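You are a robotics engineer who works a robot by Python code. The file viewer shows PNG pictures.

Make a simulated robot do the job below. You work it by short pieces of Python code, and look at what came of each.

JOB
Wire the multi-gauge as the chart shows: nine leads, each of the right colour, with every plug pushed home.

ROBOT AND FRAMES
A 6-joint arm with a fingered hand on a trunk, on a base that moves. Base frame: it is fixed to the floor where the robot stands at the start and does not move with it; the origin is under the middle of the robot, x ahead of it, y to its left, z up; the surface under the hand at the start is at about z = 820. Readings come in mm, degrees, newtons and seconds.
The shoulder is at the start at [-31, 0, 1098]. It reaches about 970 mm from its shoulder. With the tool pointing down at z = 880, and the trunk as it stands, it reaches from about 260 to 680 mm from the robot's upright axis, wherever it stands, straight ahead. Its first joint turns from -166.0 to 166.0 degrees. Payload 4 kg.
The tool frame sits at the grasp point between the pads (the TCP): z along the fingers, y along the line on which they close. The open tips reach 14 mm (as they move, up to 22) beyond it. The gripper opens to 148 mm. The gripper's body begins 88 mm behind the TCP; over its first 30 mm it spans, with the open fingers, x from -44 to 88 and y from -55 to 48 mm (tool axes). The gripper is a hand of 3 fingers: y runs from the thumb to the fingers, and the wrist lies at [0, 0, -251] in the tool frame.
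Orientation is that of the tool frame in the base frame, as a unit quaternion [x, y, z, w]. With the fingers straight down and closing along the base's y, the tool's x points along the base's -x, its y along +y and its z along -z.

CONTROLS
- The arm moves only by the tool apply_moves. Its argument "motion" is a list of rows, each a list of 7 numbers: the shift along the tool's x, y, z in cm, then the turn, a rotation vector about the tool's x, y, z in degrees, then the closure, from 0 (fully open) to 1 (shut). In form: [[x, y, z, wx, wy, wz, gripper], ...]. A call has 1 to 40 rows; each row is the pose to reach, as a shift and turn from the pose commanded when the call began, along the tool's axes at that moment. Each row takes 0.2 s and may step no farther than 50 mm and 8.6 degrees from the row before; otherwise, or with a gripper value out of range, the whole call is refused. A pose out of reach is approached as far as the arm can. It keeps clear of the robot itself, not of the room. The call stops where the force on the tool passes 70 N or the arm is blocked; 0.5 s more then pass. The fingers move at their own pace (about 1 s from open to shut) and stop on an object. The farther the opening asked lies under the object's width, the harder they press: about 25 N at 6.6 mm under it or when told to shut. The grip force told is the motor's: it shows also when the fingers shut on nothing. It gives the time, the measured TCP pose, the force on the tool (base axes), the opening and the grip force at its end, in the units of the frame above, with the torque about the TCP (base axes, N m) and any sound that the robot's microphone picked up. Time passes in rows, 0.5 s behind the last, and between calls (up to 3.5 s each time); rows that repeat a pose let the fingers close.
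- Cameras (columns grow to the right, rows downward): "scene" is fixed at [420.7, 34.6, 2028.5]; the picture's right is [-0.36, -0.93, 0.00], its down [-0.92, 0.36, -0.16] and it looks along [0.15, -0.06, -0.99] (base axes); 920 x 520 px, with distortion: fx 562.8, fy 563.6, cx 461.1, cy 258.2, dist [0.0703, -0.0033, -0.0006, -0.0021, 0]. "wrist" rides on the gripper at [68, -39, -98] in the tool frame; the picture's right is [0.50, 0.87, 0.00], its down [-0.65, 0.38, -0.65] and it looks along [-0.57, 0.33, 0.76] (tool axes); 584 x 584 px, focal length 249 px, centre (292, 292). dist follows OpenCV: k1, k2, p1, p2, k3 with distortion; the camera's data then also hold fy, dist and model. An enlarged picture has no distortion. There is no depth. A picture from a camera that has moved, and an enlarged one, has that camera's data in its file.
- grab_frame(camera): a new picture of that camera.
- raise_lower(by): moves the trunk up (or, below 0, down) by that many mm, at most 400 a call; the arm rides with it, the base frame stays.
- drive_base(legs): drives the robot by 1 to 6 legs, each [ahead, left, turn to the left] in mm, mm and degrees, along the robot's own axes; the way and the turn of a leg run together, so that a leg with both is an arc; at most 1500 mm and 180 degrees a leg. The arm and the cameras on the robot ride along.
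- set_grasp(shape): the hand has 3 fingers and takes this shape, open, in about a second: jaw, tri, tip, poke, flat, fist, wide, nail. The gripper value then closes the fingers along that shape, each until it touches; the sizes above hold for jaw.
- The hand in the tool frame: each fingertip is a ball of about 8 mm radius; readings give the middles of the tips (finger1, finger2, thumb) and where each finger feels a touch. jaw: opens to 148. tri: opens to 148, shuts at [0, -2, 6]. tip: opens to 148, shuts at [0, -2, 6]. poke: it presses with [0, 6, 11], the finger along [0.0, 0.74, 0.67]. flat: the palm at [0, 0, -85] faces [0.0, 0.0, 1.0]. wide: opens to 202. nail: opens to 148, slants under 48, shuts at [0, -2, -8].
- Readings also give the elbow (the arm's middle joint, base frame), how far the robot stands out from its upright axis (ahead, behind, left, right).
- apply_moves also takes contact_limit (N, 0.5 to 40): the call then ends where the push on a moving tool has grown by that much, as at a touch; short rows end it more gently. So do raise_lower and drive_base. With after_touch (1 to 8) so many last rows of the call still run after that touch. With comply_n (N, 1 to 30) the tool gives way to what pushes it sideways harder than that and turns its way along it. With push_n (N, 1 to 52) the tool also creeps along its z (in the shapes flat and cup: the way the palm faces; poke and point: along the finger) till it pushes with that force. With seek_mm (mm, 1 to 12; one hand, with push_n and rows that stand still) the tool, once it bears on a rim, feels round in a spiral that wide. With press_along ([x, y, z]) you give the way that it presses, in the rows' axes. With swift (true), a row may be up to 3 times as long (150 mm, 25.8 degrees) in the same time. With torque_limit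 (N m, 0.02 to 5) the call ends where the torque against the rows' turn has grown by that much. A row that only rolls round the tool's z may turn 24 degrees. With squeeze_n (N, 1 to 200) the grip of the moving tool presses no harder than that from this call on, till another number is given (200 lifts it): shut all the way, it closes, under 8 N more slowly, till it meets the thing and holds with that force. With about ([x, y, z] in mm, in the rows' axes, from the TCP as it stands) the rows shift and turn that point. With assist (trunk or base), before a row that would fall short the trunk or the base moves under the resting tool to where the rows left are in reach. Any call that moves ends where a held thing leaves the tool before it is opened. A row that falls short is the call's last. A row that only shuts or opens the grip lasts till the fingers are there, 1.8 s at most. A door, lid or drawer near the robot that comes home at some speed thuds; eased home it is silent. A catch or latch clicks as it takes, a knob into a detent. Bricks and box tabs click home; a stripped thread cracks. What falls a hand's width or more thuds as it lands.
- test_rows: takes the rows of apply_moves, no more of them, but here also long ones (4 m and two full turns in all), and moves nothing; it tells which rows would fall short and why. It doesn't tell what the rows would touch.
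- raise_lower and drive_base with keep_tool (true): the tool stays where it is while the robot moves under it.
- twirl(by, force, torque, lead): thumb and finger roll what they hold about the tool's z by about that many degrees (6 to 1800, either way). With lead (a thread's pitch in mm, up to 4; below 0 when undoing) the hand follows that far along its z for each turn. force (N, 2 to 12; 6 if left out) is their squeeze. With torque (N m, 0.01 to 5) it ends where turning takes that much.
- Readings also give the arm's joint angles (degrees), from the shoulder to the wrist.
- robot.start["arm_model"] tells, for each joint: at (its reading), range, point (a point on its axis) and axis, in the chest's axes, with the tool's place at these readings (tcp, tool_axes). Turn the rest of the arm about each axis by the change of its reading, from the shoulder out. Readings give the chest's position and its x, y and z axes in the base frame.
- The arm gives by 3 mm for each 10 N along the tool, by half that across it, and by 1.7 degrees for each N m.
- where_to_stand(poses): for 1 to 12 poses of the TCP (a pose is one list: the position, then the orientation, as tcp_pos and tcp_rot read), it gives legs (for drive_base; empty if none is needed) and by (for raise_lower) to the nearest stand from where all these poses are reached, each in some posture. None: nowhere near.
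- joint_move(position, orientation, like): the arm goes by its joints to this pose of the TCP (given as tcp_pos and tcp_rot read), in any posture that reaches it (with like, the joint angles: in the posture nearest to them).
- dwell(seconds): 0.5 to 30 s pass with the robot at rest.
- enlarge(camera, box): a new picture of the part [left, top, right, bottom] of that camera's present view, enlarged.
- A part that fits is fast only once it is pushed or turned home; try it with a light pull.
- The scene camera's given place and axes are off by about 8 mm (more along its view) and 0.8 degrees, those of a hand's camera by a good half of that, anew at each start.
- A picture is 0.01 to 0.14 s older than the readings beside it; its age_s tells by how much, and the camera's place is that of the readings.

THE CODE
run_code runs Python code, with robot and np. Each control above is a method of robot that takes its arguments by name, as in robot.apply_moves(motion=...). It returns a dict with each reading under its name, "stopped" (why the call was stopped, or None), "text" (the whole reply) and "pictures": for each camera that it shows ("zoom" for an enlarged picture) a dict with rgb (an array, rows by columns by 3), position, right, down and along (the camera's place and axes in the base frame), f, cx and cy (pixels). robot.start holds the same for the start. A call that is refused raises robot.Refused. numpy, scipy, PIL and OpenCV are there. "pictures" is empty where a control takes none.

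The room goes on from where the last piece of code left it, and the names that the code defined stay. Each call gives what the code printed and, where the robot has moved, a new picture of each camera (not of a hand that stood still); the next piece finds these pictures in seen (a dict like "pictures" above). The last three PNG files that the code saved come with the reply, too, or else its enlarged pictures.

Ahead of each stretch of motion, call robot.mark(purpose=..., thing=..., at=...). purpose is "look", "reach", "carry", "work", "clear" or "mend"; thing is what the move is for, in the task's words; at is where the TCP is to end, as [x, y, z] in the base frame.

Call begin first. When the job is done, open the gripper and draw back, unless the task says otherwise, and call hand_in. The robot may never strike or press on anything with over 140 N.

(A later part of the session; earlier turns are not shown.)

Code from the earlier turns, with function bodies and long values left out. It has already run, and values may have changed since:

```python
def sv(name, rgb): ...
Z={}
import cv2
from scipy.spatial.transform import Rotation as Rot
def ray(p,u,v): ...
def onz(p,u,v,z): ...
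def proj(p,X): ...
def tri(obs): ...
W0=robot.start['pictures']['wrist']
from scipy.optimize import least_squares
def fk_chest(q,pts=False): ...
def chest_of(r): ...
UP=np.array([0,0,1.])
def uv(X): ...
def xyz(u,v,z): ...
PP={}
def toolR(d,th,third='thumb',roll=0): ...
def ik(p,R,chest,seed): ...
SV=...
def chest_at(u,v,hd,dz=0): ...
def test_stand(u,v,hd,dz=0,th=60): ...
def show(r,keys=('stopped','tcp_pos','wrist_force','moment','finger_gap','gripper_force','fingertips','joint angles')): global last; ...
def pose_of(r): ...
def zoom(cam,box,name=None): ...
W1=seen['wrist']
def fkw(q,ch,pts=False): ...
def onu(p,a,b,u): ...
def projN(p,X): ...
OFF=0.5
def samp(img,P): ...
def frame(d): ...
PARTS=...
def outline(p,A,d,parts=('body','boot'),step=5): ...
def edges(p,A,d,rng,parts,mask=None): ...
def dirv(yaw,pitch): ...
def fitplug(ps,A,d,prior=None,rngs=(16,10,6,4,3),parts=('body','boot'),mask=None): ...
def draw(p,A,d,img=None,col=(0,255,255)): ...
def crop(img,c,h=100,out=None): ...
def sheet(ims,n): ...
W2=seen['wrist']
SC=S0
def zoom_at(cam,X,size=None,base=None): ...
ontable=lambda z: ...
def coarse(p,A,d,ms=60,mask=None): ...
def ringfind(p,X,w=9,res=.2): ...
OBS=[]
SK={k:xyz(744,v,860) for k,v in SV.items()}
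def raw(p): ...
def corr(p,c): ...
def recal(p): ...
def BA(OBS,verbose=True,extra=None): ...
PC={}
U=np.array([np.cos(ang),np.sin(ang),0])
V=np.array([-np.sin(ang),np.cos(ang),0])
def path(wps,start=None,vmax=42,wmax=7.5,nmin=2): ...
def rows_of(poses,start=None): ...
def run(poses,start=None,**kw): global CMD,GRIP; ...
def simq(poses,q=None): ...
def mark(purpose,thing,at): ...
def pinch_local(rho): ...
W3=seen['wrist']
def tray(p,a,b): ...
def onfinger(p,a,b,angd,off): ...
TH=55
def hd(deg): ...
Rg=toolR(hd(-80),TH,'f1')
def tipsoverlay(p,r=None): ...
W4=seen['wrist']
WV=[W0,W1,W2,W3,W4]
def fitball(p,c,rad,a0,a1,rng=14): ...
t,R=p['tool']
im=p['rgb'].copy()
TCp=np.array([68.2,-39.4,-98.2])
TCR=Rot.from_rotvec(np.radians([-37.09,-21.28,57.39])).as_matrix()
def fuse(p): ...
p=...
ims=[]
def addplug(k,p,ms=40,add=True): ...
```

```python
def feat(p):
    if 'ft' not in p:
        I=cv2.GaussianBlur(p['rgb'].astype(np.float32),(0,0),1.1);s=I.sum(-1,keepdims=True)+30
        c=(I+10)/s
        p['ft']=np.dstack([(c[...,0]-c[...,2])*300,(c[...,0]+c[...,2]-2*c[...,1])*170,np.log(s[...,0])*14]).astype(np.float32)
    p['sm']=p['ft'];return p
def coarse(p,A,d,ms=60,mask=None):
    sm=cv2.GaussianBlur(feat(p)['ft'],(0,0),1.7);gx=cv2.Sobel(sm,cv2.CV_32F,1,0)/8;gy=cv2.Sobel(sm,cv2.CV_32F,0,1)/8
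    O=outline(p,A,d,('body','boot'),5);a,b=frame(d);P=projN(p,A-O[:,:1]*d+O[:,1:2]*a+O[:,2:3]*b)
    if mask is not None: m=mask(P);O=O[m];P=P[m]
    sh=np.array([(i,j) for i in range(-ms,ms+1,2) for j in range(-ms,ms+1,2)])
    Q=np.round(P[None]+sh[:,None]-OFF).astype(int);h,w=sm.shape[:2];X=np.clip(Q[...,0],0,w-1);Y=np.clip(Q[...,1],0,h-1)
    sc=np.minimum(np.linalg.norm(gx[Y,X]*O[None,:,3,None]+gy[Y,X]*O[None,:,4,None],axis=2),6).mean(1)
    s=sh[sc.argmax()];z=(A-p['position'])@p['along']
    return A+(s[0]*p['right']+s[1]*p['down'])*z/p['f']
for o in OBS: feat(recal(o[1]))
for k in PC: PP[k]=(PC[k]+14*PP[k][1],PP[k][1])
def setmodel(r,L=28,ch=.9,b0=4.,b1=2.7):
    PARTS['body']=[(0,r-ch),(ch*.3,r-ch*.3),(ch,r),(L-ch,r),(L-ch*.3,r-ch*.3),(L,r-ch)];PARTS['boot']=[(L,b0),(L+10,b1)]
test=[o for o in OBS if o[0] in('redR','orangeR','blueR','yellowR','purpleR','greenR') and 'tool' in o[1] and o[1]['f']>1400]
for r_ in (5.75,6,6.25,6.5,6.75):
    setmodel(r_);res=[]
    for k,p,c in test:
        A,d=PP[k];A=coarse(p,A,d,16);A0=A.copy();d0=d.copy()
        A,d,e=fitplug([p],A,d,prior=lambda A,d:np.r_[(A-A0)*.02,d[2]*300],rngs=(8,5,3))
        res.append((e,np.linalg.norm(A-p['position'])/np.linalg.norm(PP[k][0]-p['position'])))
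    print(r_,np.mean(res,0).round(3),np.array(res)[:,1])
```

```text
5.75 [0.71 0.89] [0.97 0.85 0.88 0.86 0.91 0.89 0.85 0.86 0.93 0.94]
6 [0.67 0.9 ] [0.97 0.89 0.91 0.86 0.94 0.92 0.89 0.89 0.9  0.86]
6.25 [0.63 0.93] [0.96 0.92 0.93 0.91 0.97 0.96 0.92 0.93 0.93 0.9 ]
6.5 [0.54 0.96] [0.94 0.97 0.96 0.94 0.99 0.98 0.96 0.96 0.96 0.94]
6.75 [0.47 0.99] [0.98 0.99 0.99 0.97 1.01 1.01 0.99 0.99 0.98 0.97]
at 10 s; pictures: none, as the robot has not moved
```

```python
def score(*a):
    setmodel(*a);res=[]
    for k,p,c in test:
        A,d=PP[k];A=coarse(p,A,d,12);A0=A.copy()
        A,d,e=fitplug([p],A,d,prior=lambda A,d:np.r_[(A-A0)*.02,d[2]*300],rngs=(8,5,3))
        res.append((e,np.linalg.norm(A-p['position'])/np.linalg.norm(PP[k][0]-p['position'])))
    print(a,np.mean(res,0).round(3))
for a in [(7,28,.9),(7,28,1.4),(6.75,28,1.4),(7,28,1.4,4.3,2.7),(7,28,1.4,4.3,3),(7.2,28,1.4,4.3,3)]: score(*a)
```

```text
(7, 28, 0.9) [0.5  1.01]
(7, 28, 1.4) [0.49 1.  ]
(6.75, 28, 1.4) [0.46 0.98]
(7, 28, 1.4, 4.3, 2.7) [0.48 1.  ]
(7, 28, 1.4, 4.3, 3) [0.46 1.  ]
(7.2, 28, 1.4, 4.3, 3) [0.52 1.02]
at 10 s; pictures: none, as the robot has not moved
```

```python
setmodel(6.92,28,1.4,4.3,2.9)
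ims=[];NO=[]
for k,p,c in OBS:
    if k in SV: NO.append((k,p,c));continue
    A,d=PP[k];A=coarse(p,A,d,14);A0=A.copy();d0=d.copy()
    A,d,e=fitplug([p],A,d,prior=lambda A,d:np.r_[(A-A0)*.1,d[2]*300,(d-d0)*20],rngs=(8,5,3,3))
    c=projN(p,A-14*d)[0];NO.append((k,p,c))
    if 'tool' in p: ims.append(crop(draw(p,A,d),c,130,170))
    else: PP[k]=(PP[k][0],d)
OBS=NO;sv('fit.png',sheet(ims,7))
EX=lambda x:np.array([(x[0]+2.0+x[4]*np.pi/180*100)/.4,(x[1]+2.3)/1.5])
x=BA(OBS,extra=EX)
for n in ['1','5','C','BORE','FLAT','TEMP']: print(n,uv(SK[n]),end='; ')
print(uv(PC['orangeR']))
```

```text
wrist [-2.24 -2.55  6.8   0.19  0.24  0.16] [0.46 0.88 1.02 0.09 0.1  0.11]
scene [ 0.63  3.69 -1.76  0.06  0.44 -0.21] [3.53 3.92 3.27 0.19 0.18 0.14]
z [826.66 859.68] [0.99 1.02] rms 0.16663979360720457
bad []
1 [734.7  271.62 859.68]; 5 [735.37  95.34 859.68]; C [736.02 -80.85 859.68]; BORE [733.25 633.54 859.68]; FLAT [734.2  398.25 859.68]; TEMP [ 736.39 -204.82  859.68]; [ 679.69 -102.56  826.66]
at 10 s; pictures: fit.png
```

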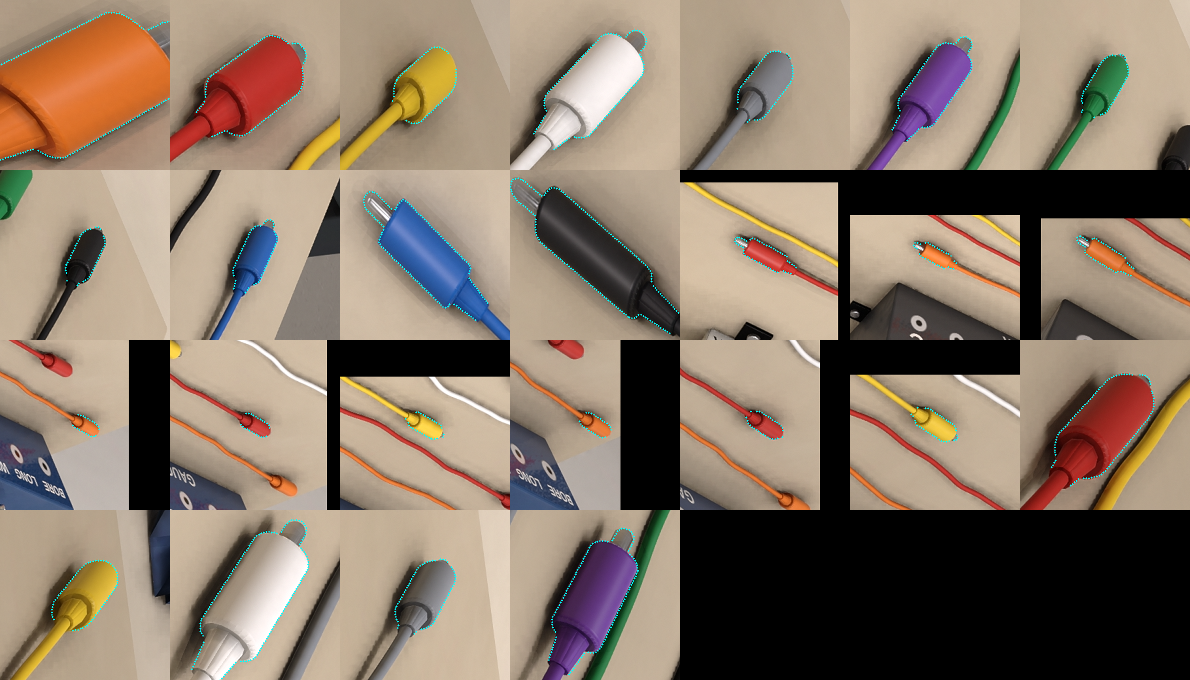

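```python
for k in PC: PP[k]=(PC[k]+14*PP[k][1],PP[k][1])
for o in OBS: recal(o[1])
for p in WV+[SC]: recal(p)
A,d=PP['orangeR'];print(uv(A),np.degrees(np.arctan2(d@V,d@U)))
Pp=A-22*d;Pp[2]=828
tgt=Pp-Rg@pinch_local(25)+[0,0,8]
mark('reach','orange lead, right plug',tgt-[0,0,8])
p0=pose_of(last)[0]
ps=[(p0+(tgt-p0)*np.array([w,w,z]),Rg,.77) for w,z in [(.4,.05),(.8,.2),(1,.55),(1,.85),(1,1)]]
r=run(ps)
def tipsw(r=None):
    r=r or last;t,R=pose_of(r);return np.array([t+R@np.array(a) for a in r['fingertips']])
print([uv(a) for a in tipsw()])
```

```text
[ 679.48 -116.56  826.65] -90.85479076546817
stopped: None | tcp_pos: [662.1, -186.8, 851.9] | wrist_force: [-0.1, -0.7, -0.3] | moment: [-0.03, 0.0, -0.02] | finger_gap: 34.6 | gripper_force: 0.0 | fingertips: [[21.9, 12.6, 6.6], [-20.2, 12.2, 5.9], [0.4, -25.4, 6.0]] | joint angles: [9.7, 50.3, 0.0, 86.3, 104.4, -54.4, 17.1] | uv [681.28 -95.57 851.9 ]
    ["joints allow a turn about the tool's z of: [150.0, -190.0]"]
[array([ 684.71, -115.18,  868.8 ]), array([660.6 , -97.39, 839.22]), array([702.76, -89.67, 838.31])]
at 11 s; pictures: scene, wrist
```

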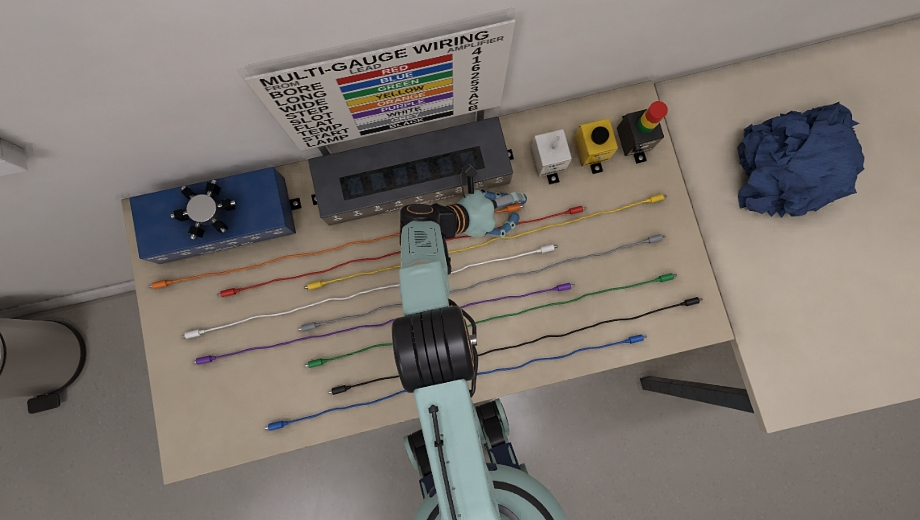

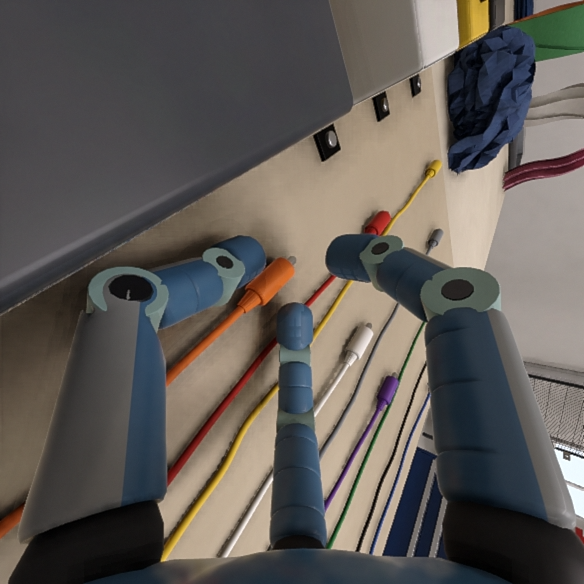

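```python
def wrist_now():
    p=robot.grab_frame(camera='wrist')['pictures']['wrist'];p['tool']=pose_of(last);return recal(fuse(p))
def wzoom(X,size=98,base=None):
    return feat(recal(fuse(zoom_at('wrist',X,size,base=base or wrist_now()))))
W5=wrist_now();ims=[]
p=wzoom(PC['orangeR'],base=W5)
A,d=PP['orangeR']
A2,d2,e=fitplug([p],coarse(p,A,d,20),d,prior=ontable(826.8),rngs=(8,5,3,3));print(uv(A),uv(A2),np.degrees(np.arctan2(d2@V,d2@U)),e)
sv('a.png',draw(p,A2,d2))
OBS.append(('orangeR',p,projN(p,A2-14*d2)[0]))
t=W5['tool'][0];print('fused tcp',uv(t))
Pp=A2-22*d2;Pp[2]=826
tgt=Pp-Rg@pinch_local(25);print(uv(tgt))
st=(t,W5['tool'][1])
ps=[(t+(tgt-t)*np.array([w,w,z]),Rg,.77) for w,z in [(.6,.25),(1,.5),(1,.65),(1,.8),(1,.9),(1,1)]]
r=run(ps,start=st,contact_limit=3)
print([uv(a) for a in tipsw()])
```

```text
[ 679.48 -116.56  826.65] [ 680.19 -116.66  826.87] -90.64042524638587 0.6648162251033956
fused tcp [681.54 -96.51 851.04]
[680.83 -96.88 839.68]
stopped: stopped in row 6: the force on the tool changed by as much as was asked; the commanded pose now lies on the row's line, as far along as the tool got | tcp_pos: [661.9, -187.5, 842.6] | wrist_force: [-0.6, 0.4, 0.8] | moment: [0.02, 0.01, 0.0] | finger_gap: 34.9 | gripper_force: 0.1 | fingertips: [[21.9, 12.6, 6.6], [-20.2, 12.2, 5.9], [0.4, -25.4, 6.0]] | joint angles: [9.7, 51.2, 0.0, 86.3, 103.9, -54.2, 18.0] | uv [681.17 -96.29 842.6 ]
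    ["joints allow a turn about the tool's z of: [150.0, -190.0]", "stopped in row 6: the force on the tool changed by as much as was asked; the commanded pose now lies on the row's line, as far along as the tool got"]
[array([ 684.61, -115.88,  859.53]), array([660.49, -98.12, 829.93]), array([702.65, -90.43, 828.98])]
at 13 s; pictures: scene, wrist, a.png
```

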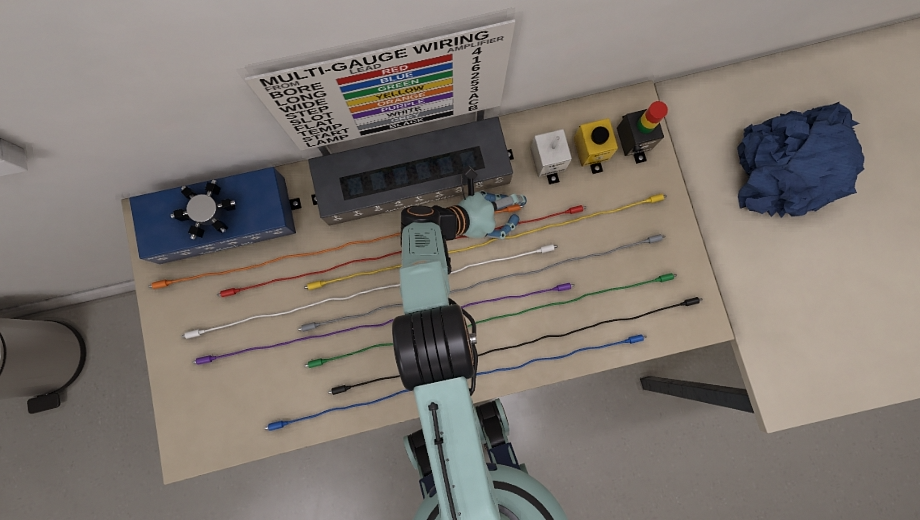

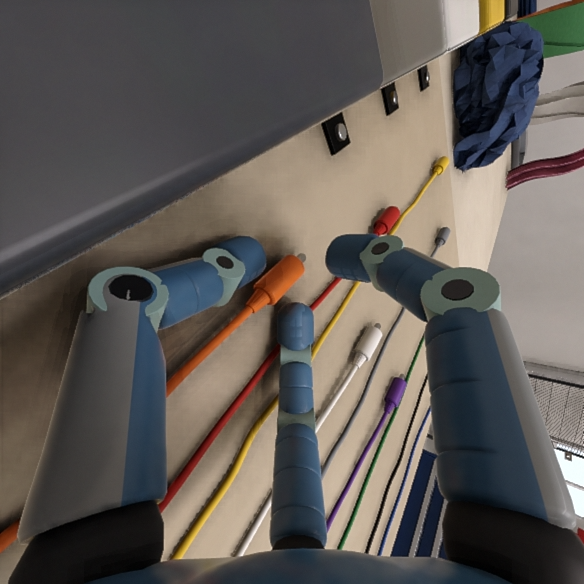

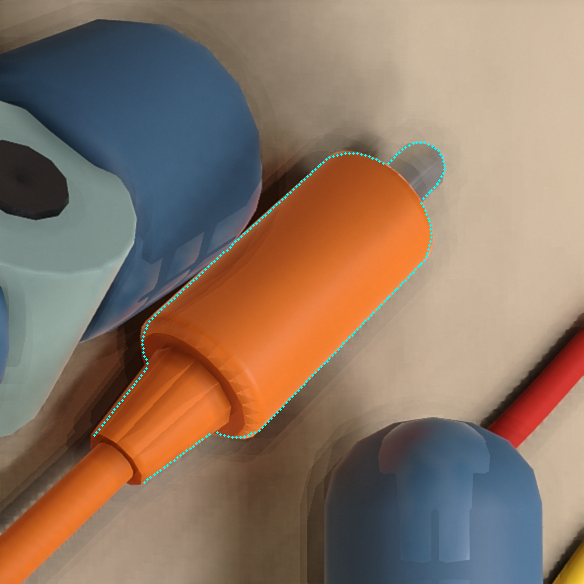

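```python
def g_of(rho): return 1-(rho-8)*2/148
W6=wrist_now();t,R=W6['tool'];print(uv(t))
Pp=A2-21.5*d2;Pp[2]=(t+R@pinch_local(25))[2]-0.3
mark('reach','orange lead, right plug',Pp-Rg@pinch_local(17.3))
ps=[(Pp-Rg@pinch_local(rho),Rg,g_of(rho)) for rho in (22,19.5,17.5)]
ps+=[(ps[-1][0],Rg,1.0)]
r=run(ps,start=(t,R))
print([uv(a) for a in tipsw()])
W7=wrist_now();p=wzoom(PC['orangeR'],base=W7);sv('a.png',draw(p,A2,d2))
```

```text
[680.46 -97.19 842.35]
stopped: None | tcp_pos: [661.2, -185.0, 840.6] | wrist_force: [-1.5, 0.3, 4.3] | moment: [0.02, 0.01, -0.03] | finger_gap: 18.4 | gripper_force: 0.0 | fingertips: [[3.9, -0.3, -0.8], [-5.1, 8.4, 1.8], [0.8, -12.3, 3.1]] | joint angles: [9.4, 51.4, 0.0, 86.9, 102.6, -54.0, 19.6] | uv [680.14 -93.91 840.6 ]
    ["joints allow a turn about the tool's z of: [150.0, -190.0]"]
[array([682.51, -94.69, 843.71]), array([670.71, -96.97, 839.36]), array([690.94, -91.4 , 834.39])]
at 14 s; pictures: scene, wrist, a.png
```

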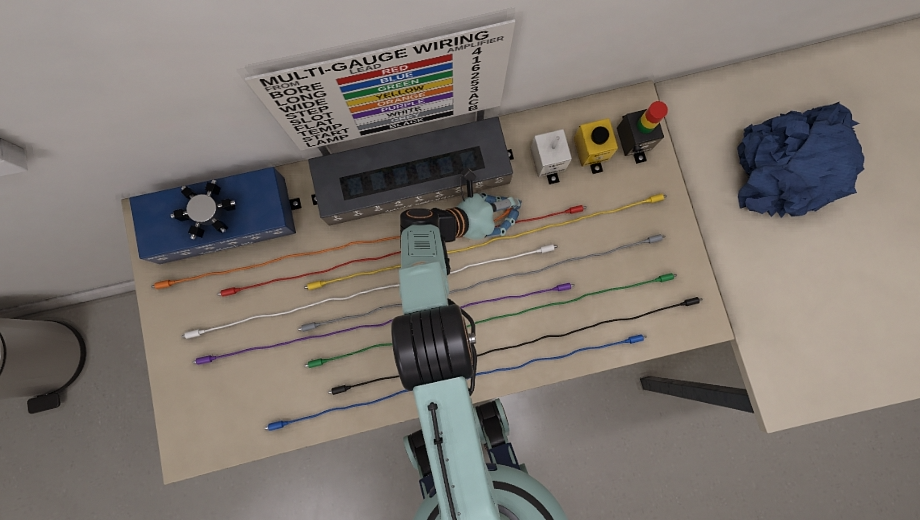

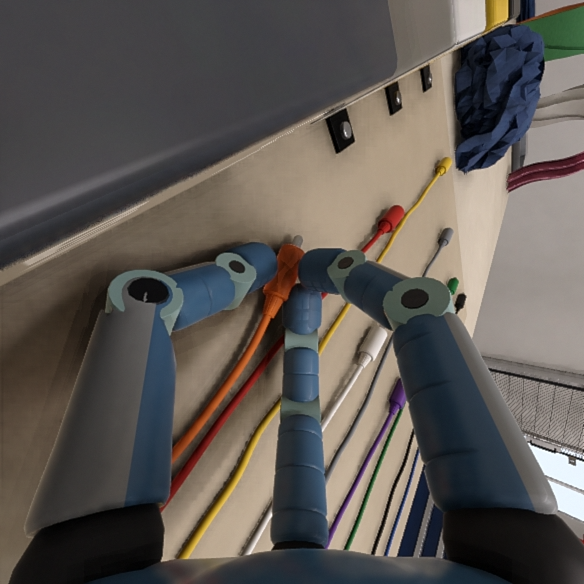

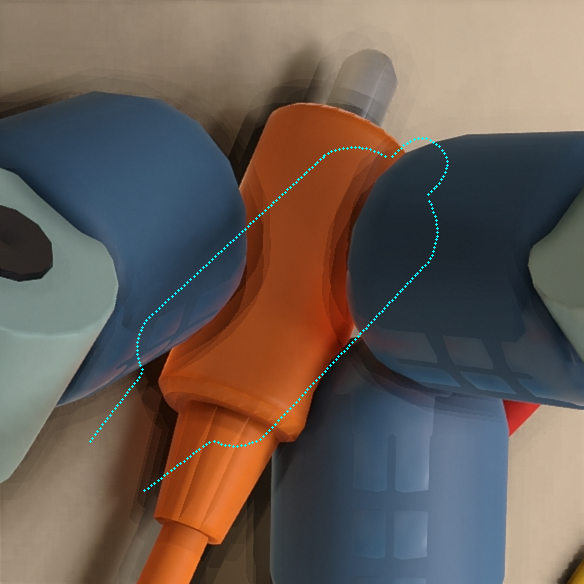

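```python
print(last['text'])
Z['w7']=p
best=[]
for yaw in (-50,-60,-70,-80):
  for pit in (0,15,30):
    d0=hd(yaw)*np.cos(np.radians(pit))+UP*np.sin(np.radians(pit));A0=coarse(p,PC['orangeR']+14*d0,d0,60)
    A3,d3,e=fitplug([p],A0,d0,prior=lambda A,d:(A-A0)*.05,rngs=(12,8,5,3));best.append((e,A3,d3))
best.sort(key=lambda a:a[0])
for e,A3,d3 in best[:5]: print(round(e,2),uv(A3),uv(A3-28*d3),np.degrees([np.arctan2(d3@V,d3@U),np.arcsin(d3[2])]))
e,A3,d3=best[0];sv('a.png',draw(p,A3,d3))
q=feat(recal(zoom_at('scene',PC['orangeR'])));im=draw(q,A3,d3,tipsoverlay(q));sv('b.png',im)
q2=wzoom(PC['orangeR'],300);sv('c.png',tipsoverlay(q2))
```

```text
time_s: 14.0
tcp_pos: [661.2, -185.0, 840.6]
tcp_rot: [0.776, -0.428, 0.241, 0.395]
wrist_force: [-1.5, 0.3, 4.3]
moment: [0.02, 0.01, -0.03]
finger_gap: 18.4
gripper_force: 0.0
shape: jaw
fingertips: [[3.9, -0.3, -0.8], [-5.1, 8.4, 1.8], [0.8, -12.3, 3.1]]
joint angles: [9.4, 51.4, 0.0, 86.9, 102.6, -54.0, 19.6]
elbow: [437.9, 64.3, 1252.8]
joints allow a turn about the tool's z of: [150.0, -190.0]
trunk travel left (down, up): [-250.0, 67.0]
robot x, y, heading: [126.5, 118.2, -0.2]
stands out: [627.0, 293.0, 354.0, 316.0]
chest position: [65.2, 116.5, 1103.8]
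chest axes: [[0.9881, -0.0023, -0.1538], [0.0023, 1.0, -0.0002], [0.1538, -0.0001, 0.9881]]
0.77 [ 689.36 -112.38  830.23] [677.69 -86.93 830.62] [-65.38  -0.81]
0.83 [ 680.26 -109.46  823.95] [665.68 -88.79 811.94] [-54.8   25.39]
0.84 [ 689.28 -115.34  828.55] [673.09 -93.7  821.21] [-53.2   15.19]
0.84 [ 689.11 -115.65  828.14] [673.08 -93.78 821.16] [-53.75  14.43]
0.87 [ 672.83 -108.71  815.44] [676.57 -83.18 826.32] [-98.34 -22.85]
at 15 s; pictures: a.png, b.png, c.png
```

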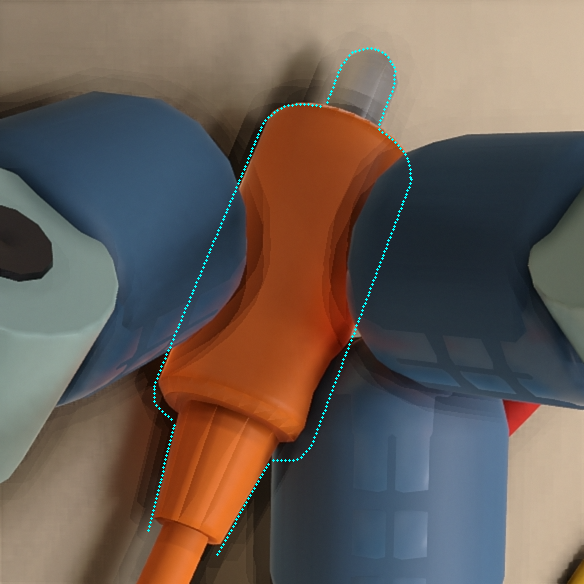

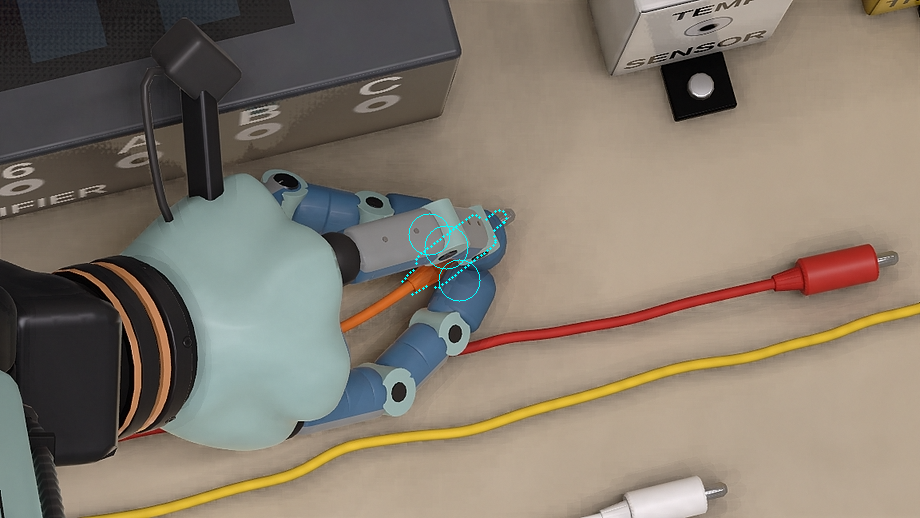

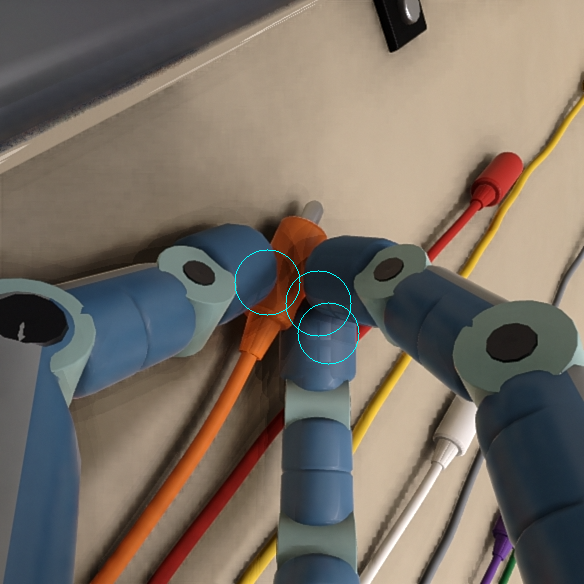

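```python
r=show(robot.dwell(seconds=0.5));print([uv(a) for a in tipsw()])
q2=wzoom(PC['orangeR'],150);sv('c.png',tipsoverlay(q2))
```

```text
stopped: None | tcp_pos: [661.6, -186.1, 840.2] | wrist_force: [1.1, 0.4, 6.4] | moment: [-0.04, -0.02, 0.0] | finger_gap: 10.6 | gripper_force: 3.5 | fingertips: [[4.9, -3.3, 2.7], [0.3, 4.9, 2.8], [0.8, -12.3, 3.1]] | joint angles: [9.4, 51.4, 0.0, 86.8, 102.6, -54.0, 19.7] | uv [680.69 -94.95 840.2 ]
    ['mean force: [0.67, -0.1, 5.18]']
[array([686.56, -97.64, 840.83]), array([677.34, -99.46, 840.8 ]), array([691.5 , -92.42, 834.03])]
at 15 s; pictures: scene, wrist, c.png
```

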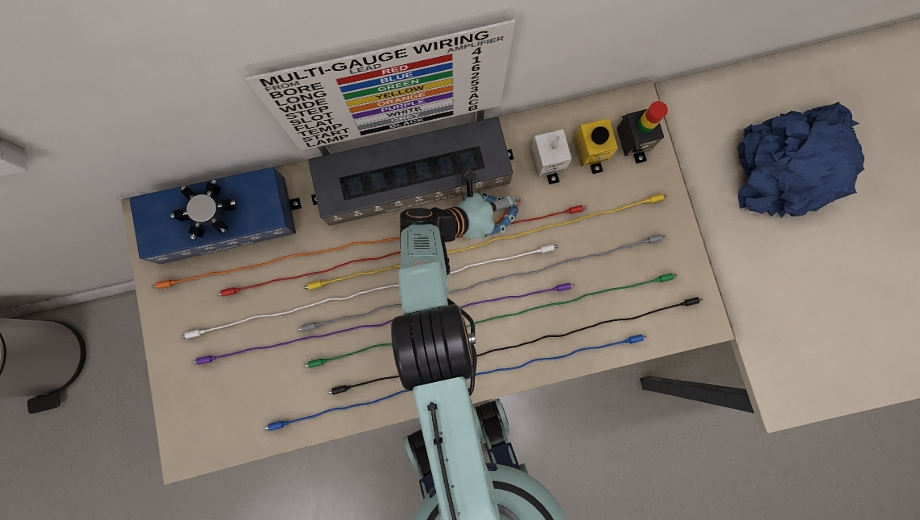

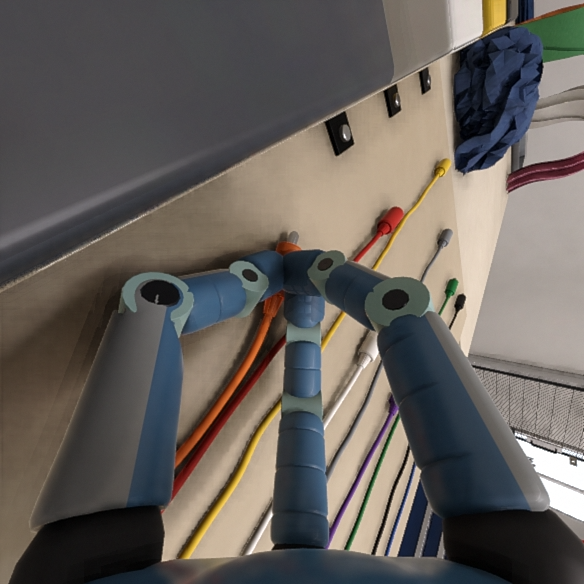

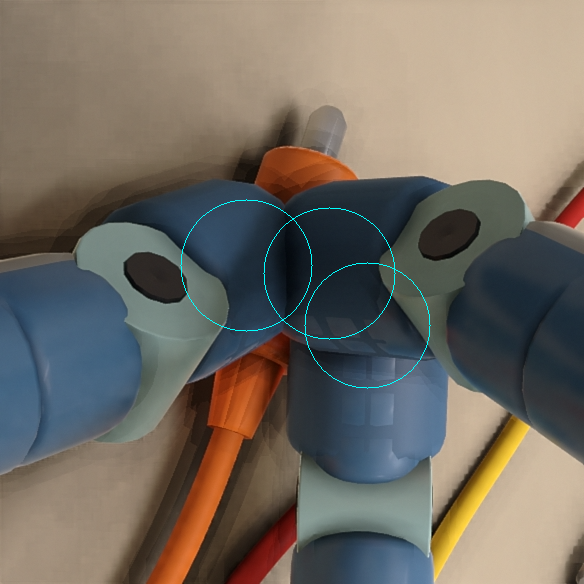

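```python
mark('mend','orange lead, right plug: grip anew',CMD[0]+[0,0,8])
Rg2=toolR(hd(-72),TH,'f1')
ps=[(CMD[0]+[0,0,3],Rg,.86),(CMD[0]+[0,0,7],toolR(hd(-76),TH,'f1'),.77),(CMD[0]+[0,0,9],Rg2,.77)]
r=run(ps,start=CMD);print([uv(a) for a in tipsw()])
def findplug(p,C,yaws,z=826.8,ms=60):
    best=[]
    for yaw in yaws:
        d0=hd(yaw);A0=coarse(p,C+14*d0,d0,ms);o=p['position'];A0=o+(A0-o)*(z-o[2])/(A0[2]-o[2])
        A3,d3,e=fitplug([p],A0,d0,prior=ontable(z),rngs=(12,8,5,3,3));best.append((e,A3,d3))
    best.sort(key=lambda a:a[0]);e,A,d=best[0]
    print('plug',uv(A),'yaw',round(np.degrees(np.arctan2(d@V,d@U)),1),'e',round(e,2));return A,d
p=wzoom(xyz(683,-100,827));A,d=findplug(p,xyz(683,-100,827),(-50,-60,-70,-80));sv('a.png',draw(p,A,d,tipsoverlay(p)))
```

```text
stopped: None | tcp_pos: [658.9, -184.4, 847.3] | wrist_force: [0.3, 0.3, -1.1] | moment: [0.0, 0.0, 0.01] | finger_gap: 34.5 | gripper_force: 0.0 | fingertips: [[20.5, 12.7, 5.1], [-22.2, 12.3, 5.7], [0.1, -24.3, 6.1]] | joint angles: [10.3, 47.8, 0.0, 94.2, 92.6, -48.9, 23.8] | uv [677.78 -93.63 847.3 ]
    ["joints allow a turn about the tool's z of: [150.0, -190.0]"]
[array([ 682.55, -110.91,  864.21]), array([656.32, -97.74, 833.19]), array([697.32, -85.3 , 834.02])]
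plug [ 687.5  -116.63  826.82] yaw -66.4 e 0.7
at 16 s; pictures: scene, wrist, a.png
```

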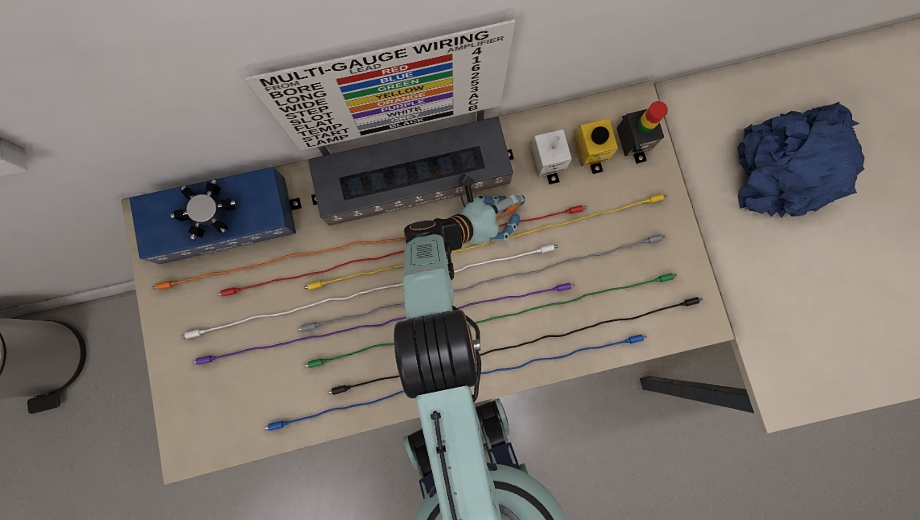

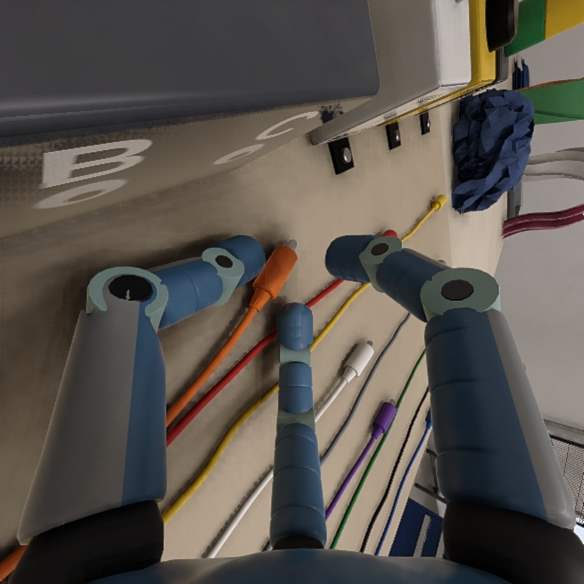

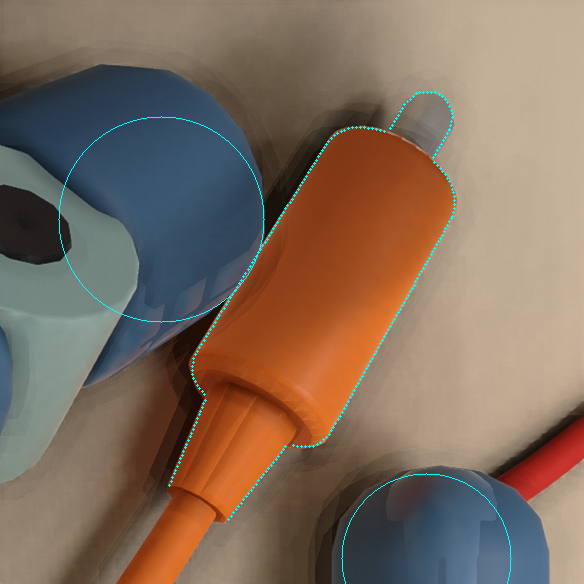

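```python
PP['orangeR']=(A,d)
Rg=toolR(d,TH,'f1')
Pp=A-20*d;Pp[2]=828.3
def st_now():
    w=wrist_now();return w['tool']
st=st_now();print(uv(st[0]),uv(CMD[0]))
tgt=Pp-Rg@pinch_local(25)
mark('mend','orange lead, right plug: grip anew',Pp-Rg@pinch_local(18))
ps=[(tgt+[0,0,3],Rg,.77),(tgt+[0,0,.5],Rg,.77)]+[(Pp-Rg@pinch_local(rho),Rg,g_of(rho)) for rho in (22,19,19)]
r=run(ps,start=st);print([uv(a) for a in tipsw()])
def look(C=None,size=98,name='a.png',A=None,d=None):
    t,R=pose_of(last);p=wzoom(t+R@pinch_local(17) if C is None else C,size)
    im=tipsoverlay(p)
    if A is not None: im=draw(p,A,d,im)
    sv(name,im);return p
p=look(A=A,d=d)
```

```text
[677.78 -94.86 847.28] [680.45 -95.26 847.98]
stopped: None | tcp_pos: [662.3, -190.8, 842.1] | wrist_force: [-0.4, 0.8, 0.5] | moment: [-0.02, -0.02, 0.01] | finger_gap: 19.5 | gripper_force: 5.5 | fingertips: [[6.0, 3.4, 0.0], [-7.1, 7.4, 2.4], [-0.3, -12.5, 3.4]] | joint angles: [11.6, 47.4, 0.0, 96.9, 85.1, -45.4, 26.1] | uv [682.01 -99.51 842.1 ]
    ['touch: [-, [-5.0, 3.1, 7.9], [-5.0, -9.8, 5.0]]', "joints allow a turn about the tool's z of: [140.0, -200.0]"]
[array([ 683.69, -103.11,  847.74]), array([ 673.09, -104.02,  838.78]), array([691.36, -94.36, 834.75])]
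at 18 s; pictures: scene, wrist, a.png
```

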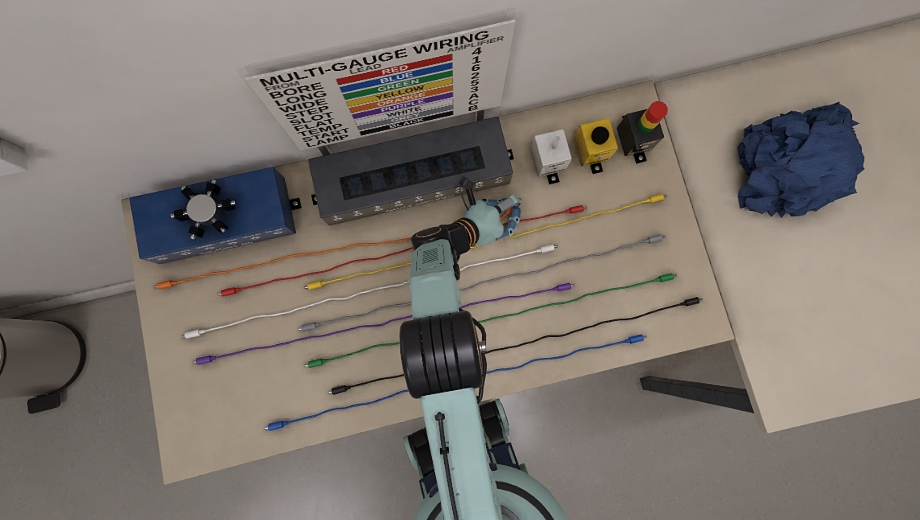

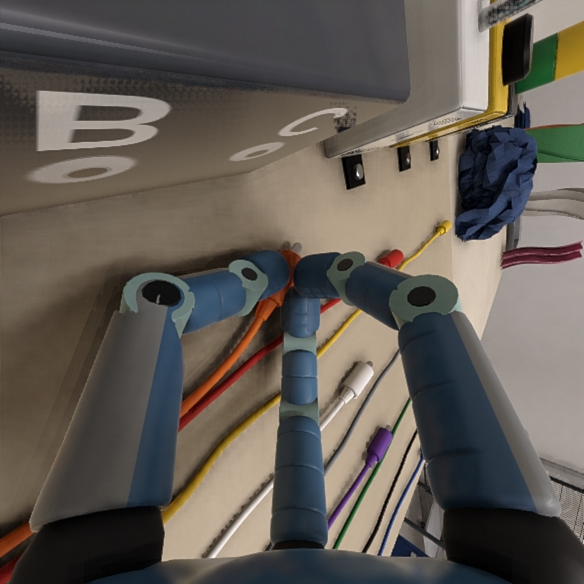

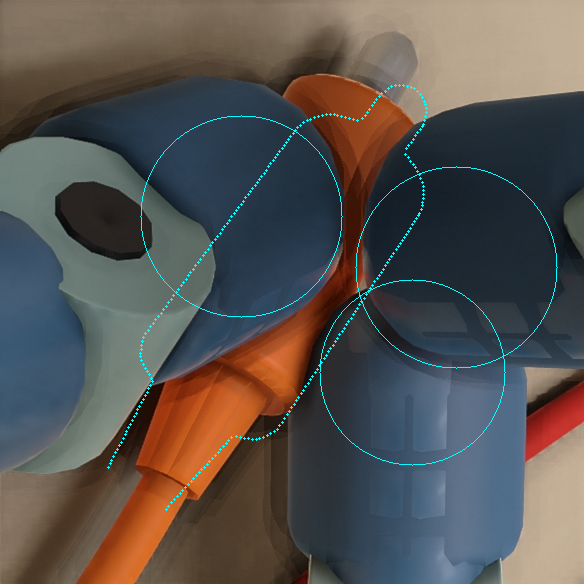

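```python
t,R=pose_of(last)
print(last['touch'])
for c in last['touch']:
    if isinstance(c,list): print(uv(t+R@np.array(c)))
def ownmask(p,col):
    "keeps outline points whose inner side has the plug's colour"
    return None
best=[]
for dz in (0,4):
  for pit in (-10,0,10):
    d0=d*np.cos(np.radians(pit))+UP*np.sin(np.radians(pit));A0=coarse(p,A+[0,0,dz],d0,60)
    A3,d3,e=fitplug([p],A0,d0,prior=lambda A,d:(A-A0)*.05,rngs=(12,8,5,3),parts=('body','boot','pin'));best.append((e,A3,d3))
best.sort(key=lambda a:a[0])
for e,A3,d3 in best[:5]: print(round(e,2),uv(A3),uv(A3-28*d3),np.degrees([np.arctan2(d3@V,d3@U),np.arcsin(d3[2])]))
e,A3,d3=best[0];sv('a.png',draw(p,A3,d3))
q=feat(recal(zoom_at('scene',PC['orangeR'])));im=draw(q,A3,d3,tipsoverlay(q));sv('b.png',im)
```

```text
[None, [-5.0, 3.1, 7.9], [-5.0, -9.8, 5.0]]
[ 679.18 -106.06  835.31]
[686.95 -96.01 831.64]
0.79 [ 682.1  -112.57  821.13] [671.59 -86.64 819.86] [-67.93   2.59]
0.85 [ 692.59 -113.79  829.39] [679.44 -89.26 832.46] [-61.8   -6.29]
0.86 [ 693.05 -114.13  830.01] [677.25 -91.04 828.96] [-55.62   2.14]
0.88 [ 689.97 -119.06  823.61] [681.98 -92.25 824.67] [-73.41  -2.17]
0.92 [ 690.04 -118.6   824.1 ] [682.37 -91.7  825.46] [-74.08  -2.77]
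at 18 s; pictures: a.png, b.png
```

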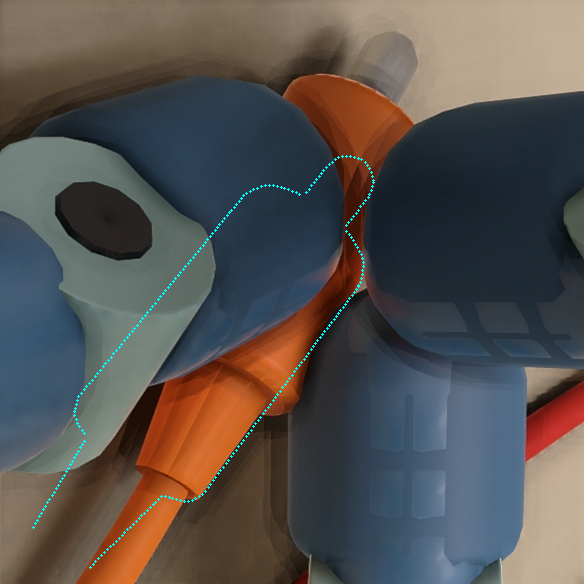

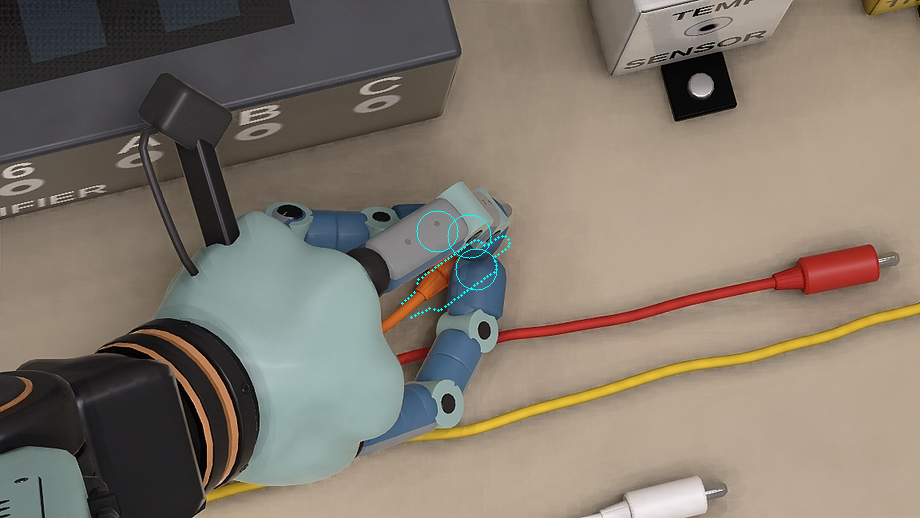

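```python
ps=[(CMD[0]+[0,0,1.5],Rg,.82),(CMD[0]+[0,0,3.5],Rg,.77),(CMD[0]+[0,0,3.5],Rg,.77)]
r=run(ps,start=CMD);print([uv(a) for a in tipsw()])
st=st_now();print('meas',uv(st[0]),'cmd',uv(CMD[0]))
p=wzoom(xyz(683,-102,827));A,d=findplug(p,xyz(683,-102,827),(-50,-60,-70,-80));sv('a.png',draw(p,A,d,tipsoverlay(p)))
```

```text
stopped: None | tcp_pos: [662.3, -189.5, 844.2] | wrist_force: [0.1, -0.4, -0.3] | moment: [-0.02, 0.02, -0.03] | finger_gap: 33.0 | gripper_force: 0.1 | fingertips: [[21.3, 12.1, 6.3], [-21.5, 11.7, 6.3], [0.2, -25.2, 5.8]] | joint angles: [11.6, 47.0, 0.0, 96.9, 85.5, -45.4, 25.6] | uv [681.84 -98.22 844.2 ]
    ["joints allow a turn about the tool's z of: [140.0, -200.0]"]
[array([ 689.83, -115.76,  860.58]), array([ 661.72, -104.6 ,  830.29]), array([700.86, -87.26, 830.53])]
meas [681.6  -99.13 843.45] cmd [679.72 -98.79 843.02]
plug [ 689.24 -118.39  826.82] yaw -65.6 e 0.65
at 19 s; pictures: scene, wrist, a.png
```

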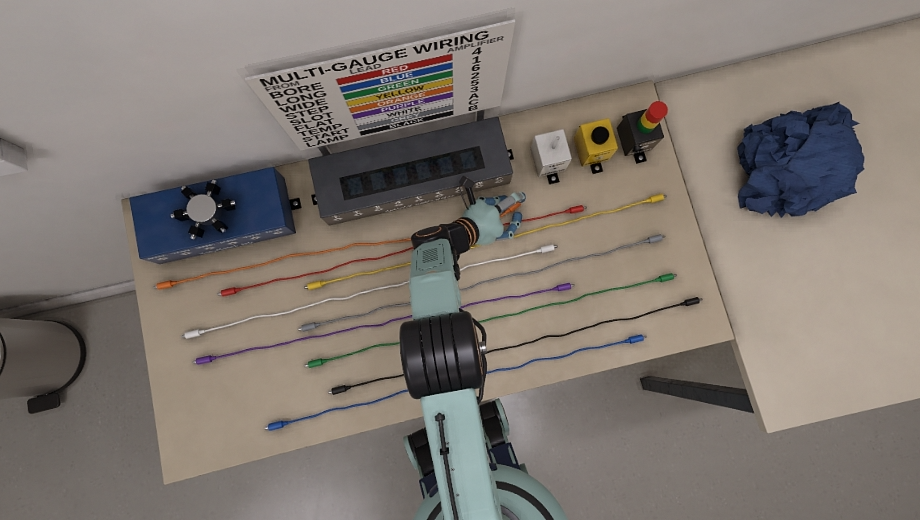

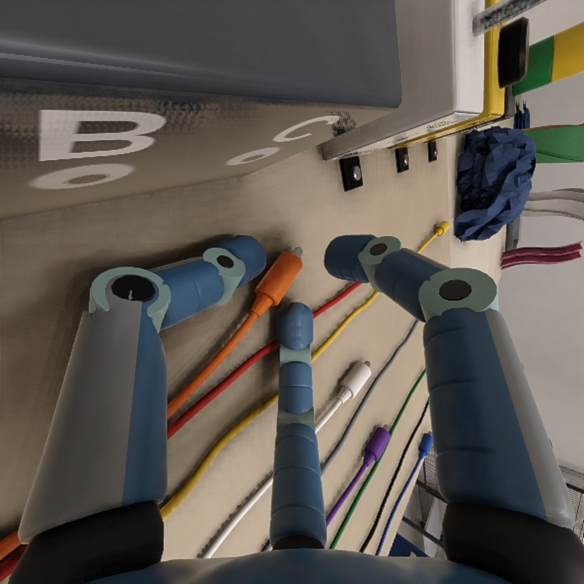

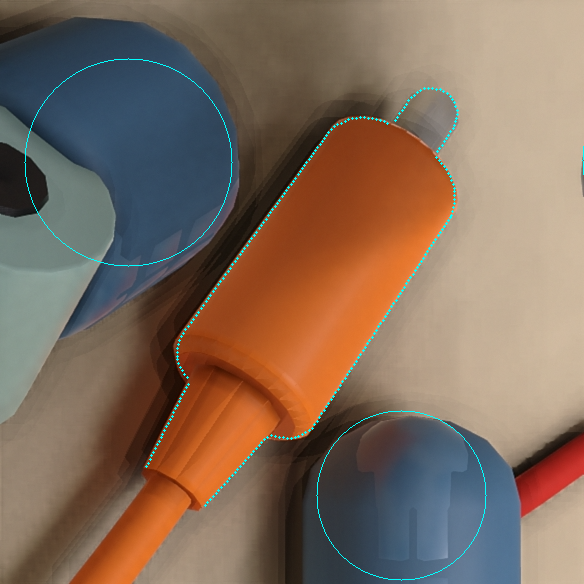

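```python
Pp=A-20*d;Pp[2]=829.5
st=st_now()
ps=[(Pp-Rg@pinch_local(22),Rg,g_of(22))]*2
r=run(ps,start=st);print([uv(a) for a in tipsw()],'want mid',uv(Pp))
st=st_now();print('meas',uv(st[0]),'cmd',uv(CMD[0]))
p=look(A=A,d=d)
```

```text
stopped: None | tcp_pos: [661.1, -191.7, 840.8] | wrist_force: [1.0, -0.3, 0.3] | moment: [-0.01, -0.02, -0.01] | finger_gap: 26.6 | gripper_force: 0.0 | fingertips: [[16.9, 9.6, 4.9], [-17.2, 10.1, 5.5], [-0.1, -20.4, 5.4]] | joint angles: [11.8, 47.3, 0.0, 97.1, 84.4, -45.4, 27.0] | uv [ 680.95 -100.56  840.8 ]
    ["joints allow a turn about the tool's z of: [140.0, -200.0]"]
[array([ 687.17, -114.39,  853.91]), array([ 664.57, -106.47,  829.62]), array([696.48, -92.17, 829.24])] want mid [ 680.98 -100.18  829.5 ]
meas [ 681.27 -100.84  841.27] cmd [ 681.53 -101.46  841.95]
at 20 s; pictures: scene, wrist, a.png
```

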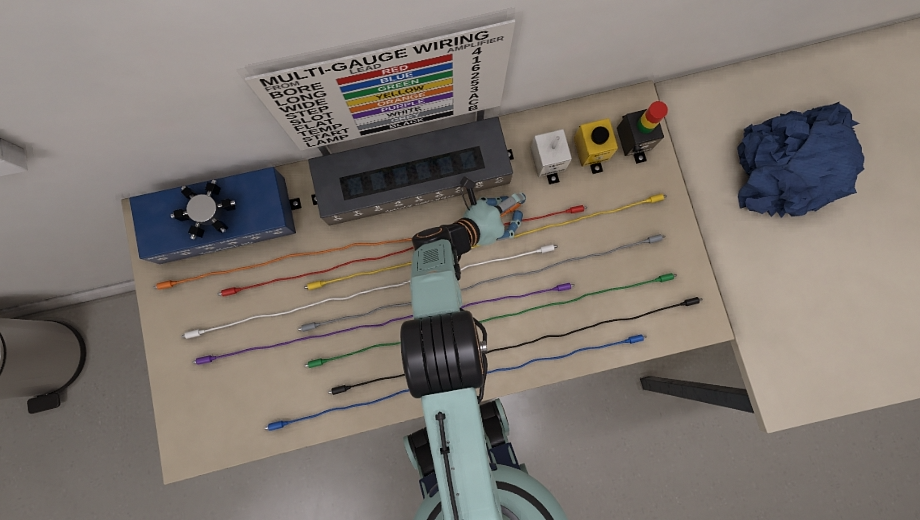

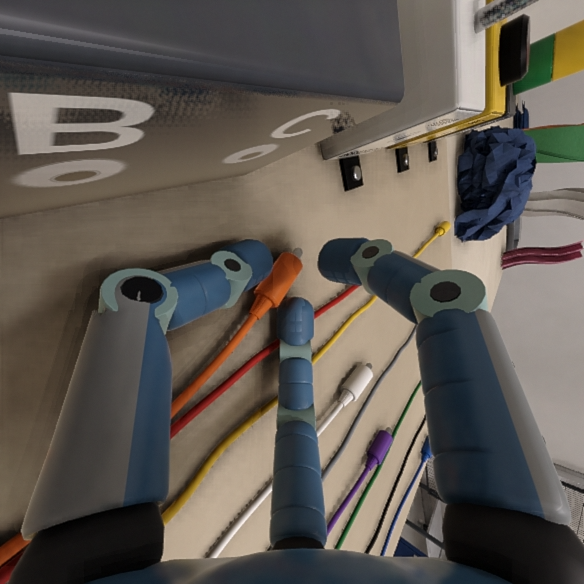

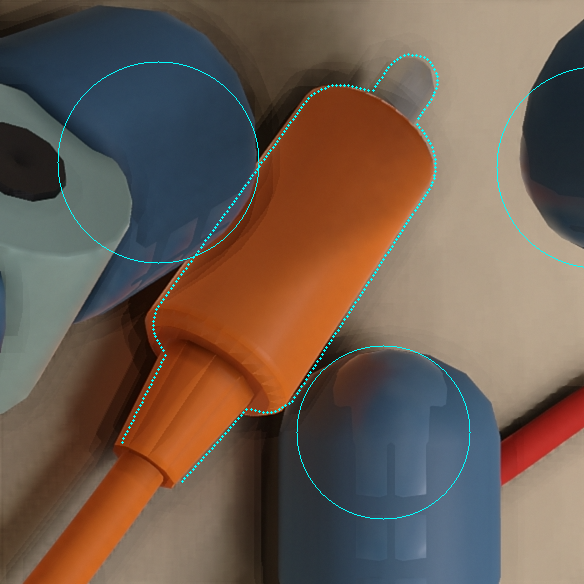

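```python
def gg(gap): return 1-gap/148
p0,R0=st
ps=[(p0+[0,0,-2.5],Rg,gg(28)),(p0+[0,0,-3.8],Rg,gg(24.5)),(p0+[0,0,-3.8],Rg,gg(24.5)),(p0+[0,0,-3.8],Rg,gg(24.5))]
r=run(ps,start=st);print([uv(a) for a in tipsw()])
def touches():
    t,R=pose_of(last);return [None if c is None else uv(t+R@np.array(c)) for c in last.get('touch',[])]
print(touches())
st=st_now();print('meas',uv(st[0]),'cmd',uv(CMD[0]))
p=look(A=A,d=d)
```

```text
stopped: None | tcp_pos: [661.7, -192.0, 841.4] | wrist_force: [0.2, -1.6, 5.1] | moment: [0.0, 0.06, -0.01] | finger_gap: 24.1 | gripper_force: 0.0 | fingertips: [[16.9, 9.9, 5.4], [-17.0, 11.5, 6.5], [-0.1, -20.4, 5.4]] | joint angles: [11.8, 47.5, 0.0, 97.0, 84.2, -45.5, 27.1] | uv [ 681.58 -100.78  841.4 ]
    ['mean force: [-0.01, 0.29, 2.3]', 'touch: [-, -, [-4.8, -21.3, 14.5]]', "joints allow a turn about the tool's z of: [140.0, -200.0]"]
[array([ 687.73, -115.13,  854.4 ]), array([ 664.73, -108.37,  830.35]), array([697.14, -92.43, 829.84])]
[None, None, array([697.64, -97.55, 820.94])]
meas [ 681.3  -101.45  840.88] cmd [ 681.27 -100.84  837.47]
at 21 s; pictures: scene, wrist, a.png
```

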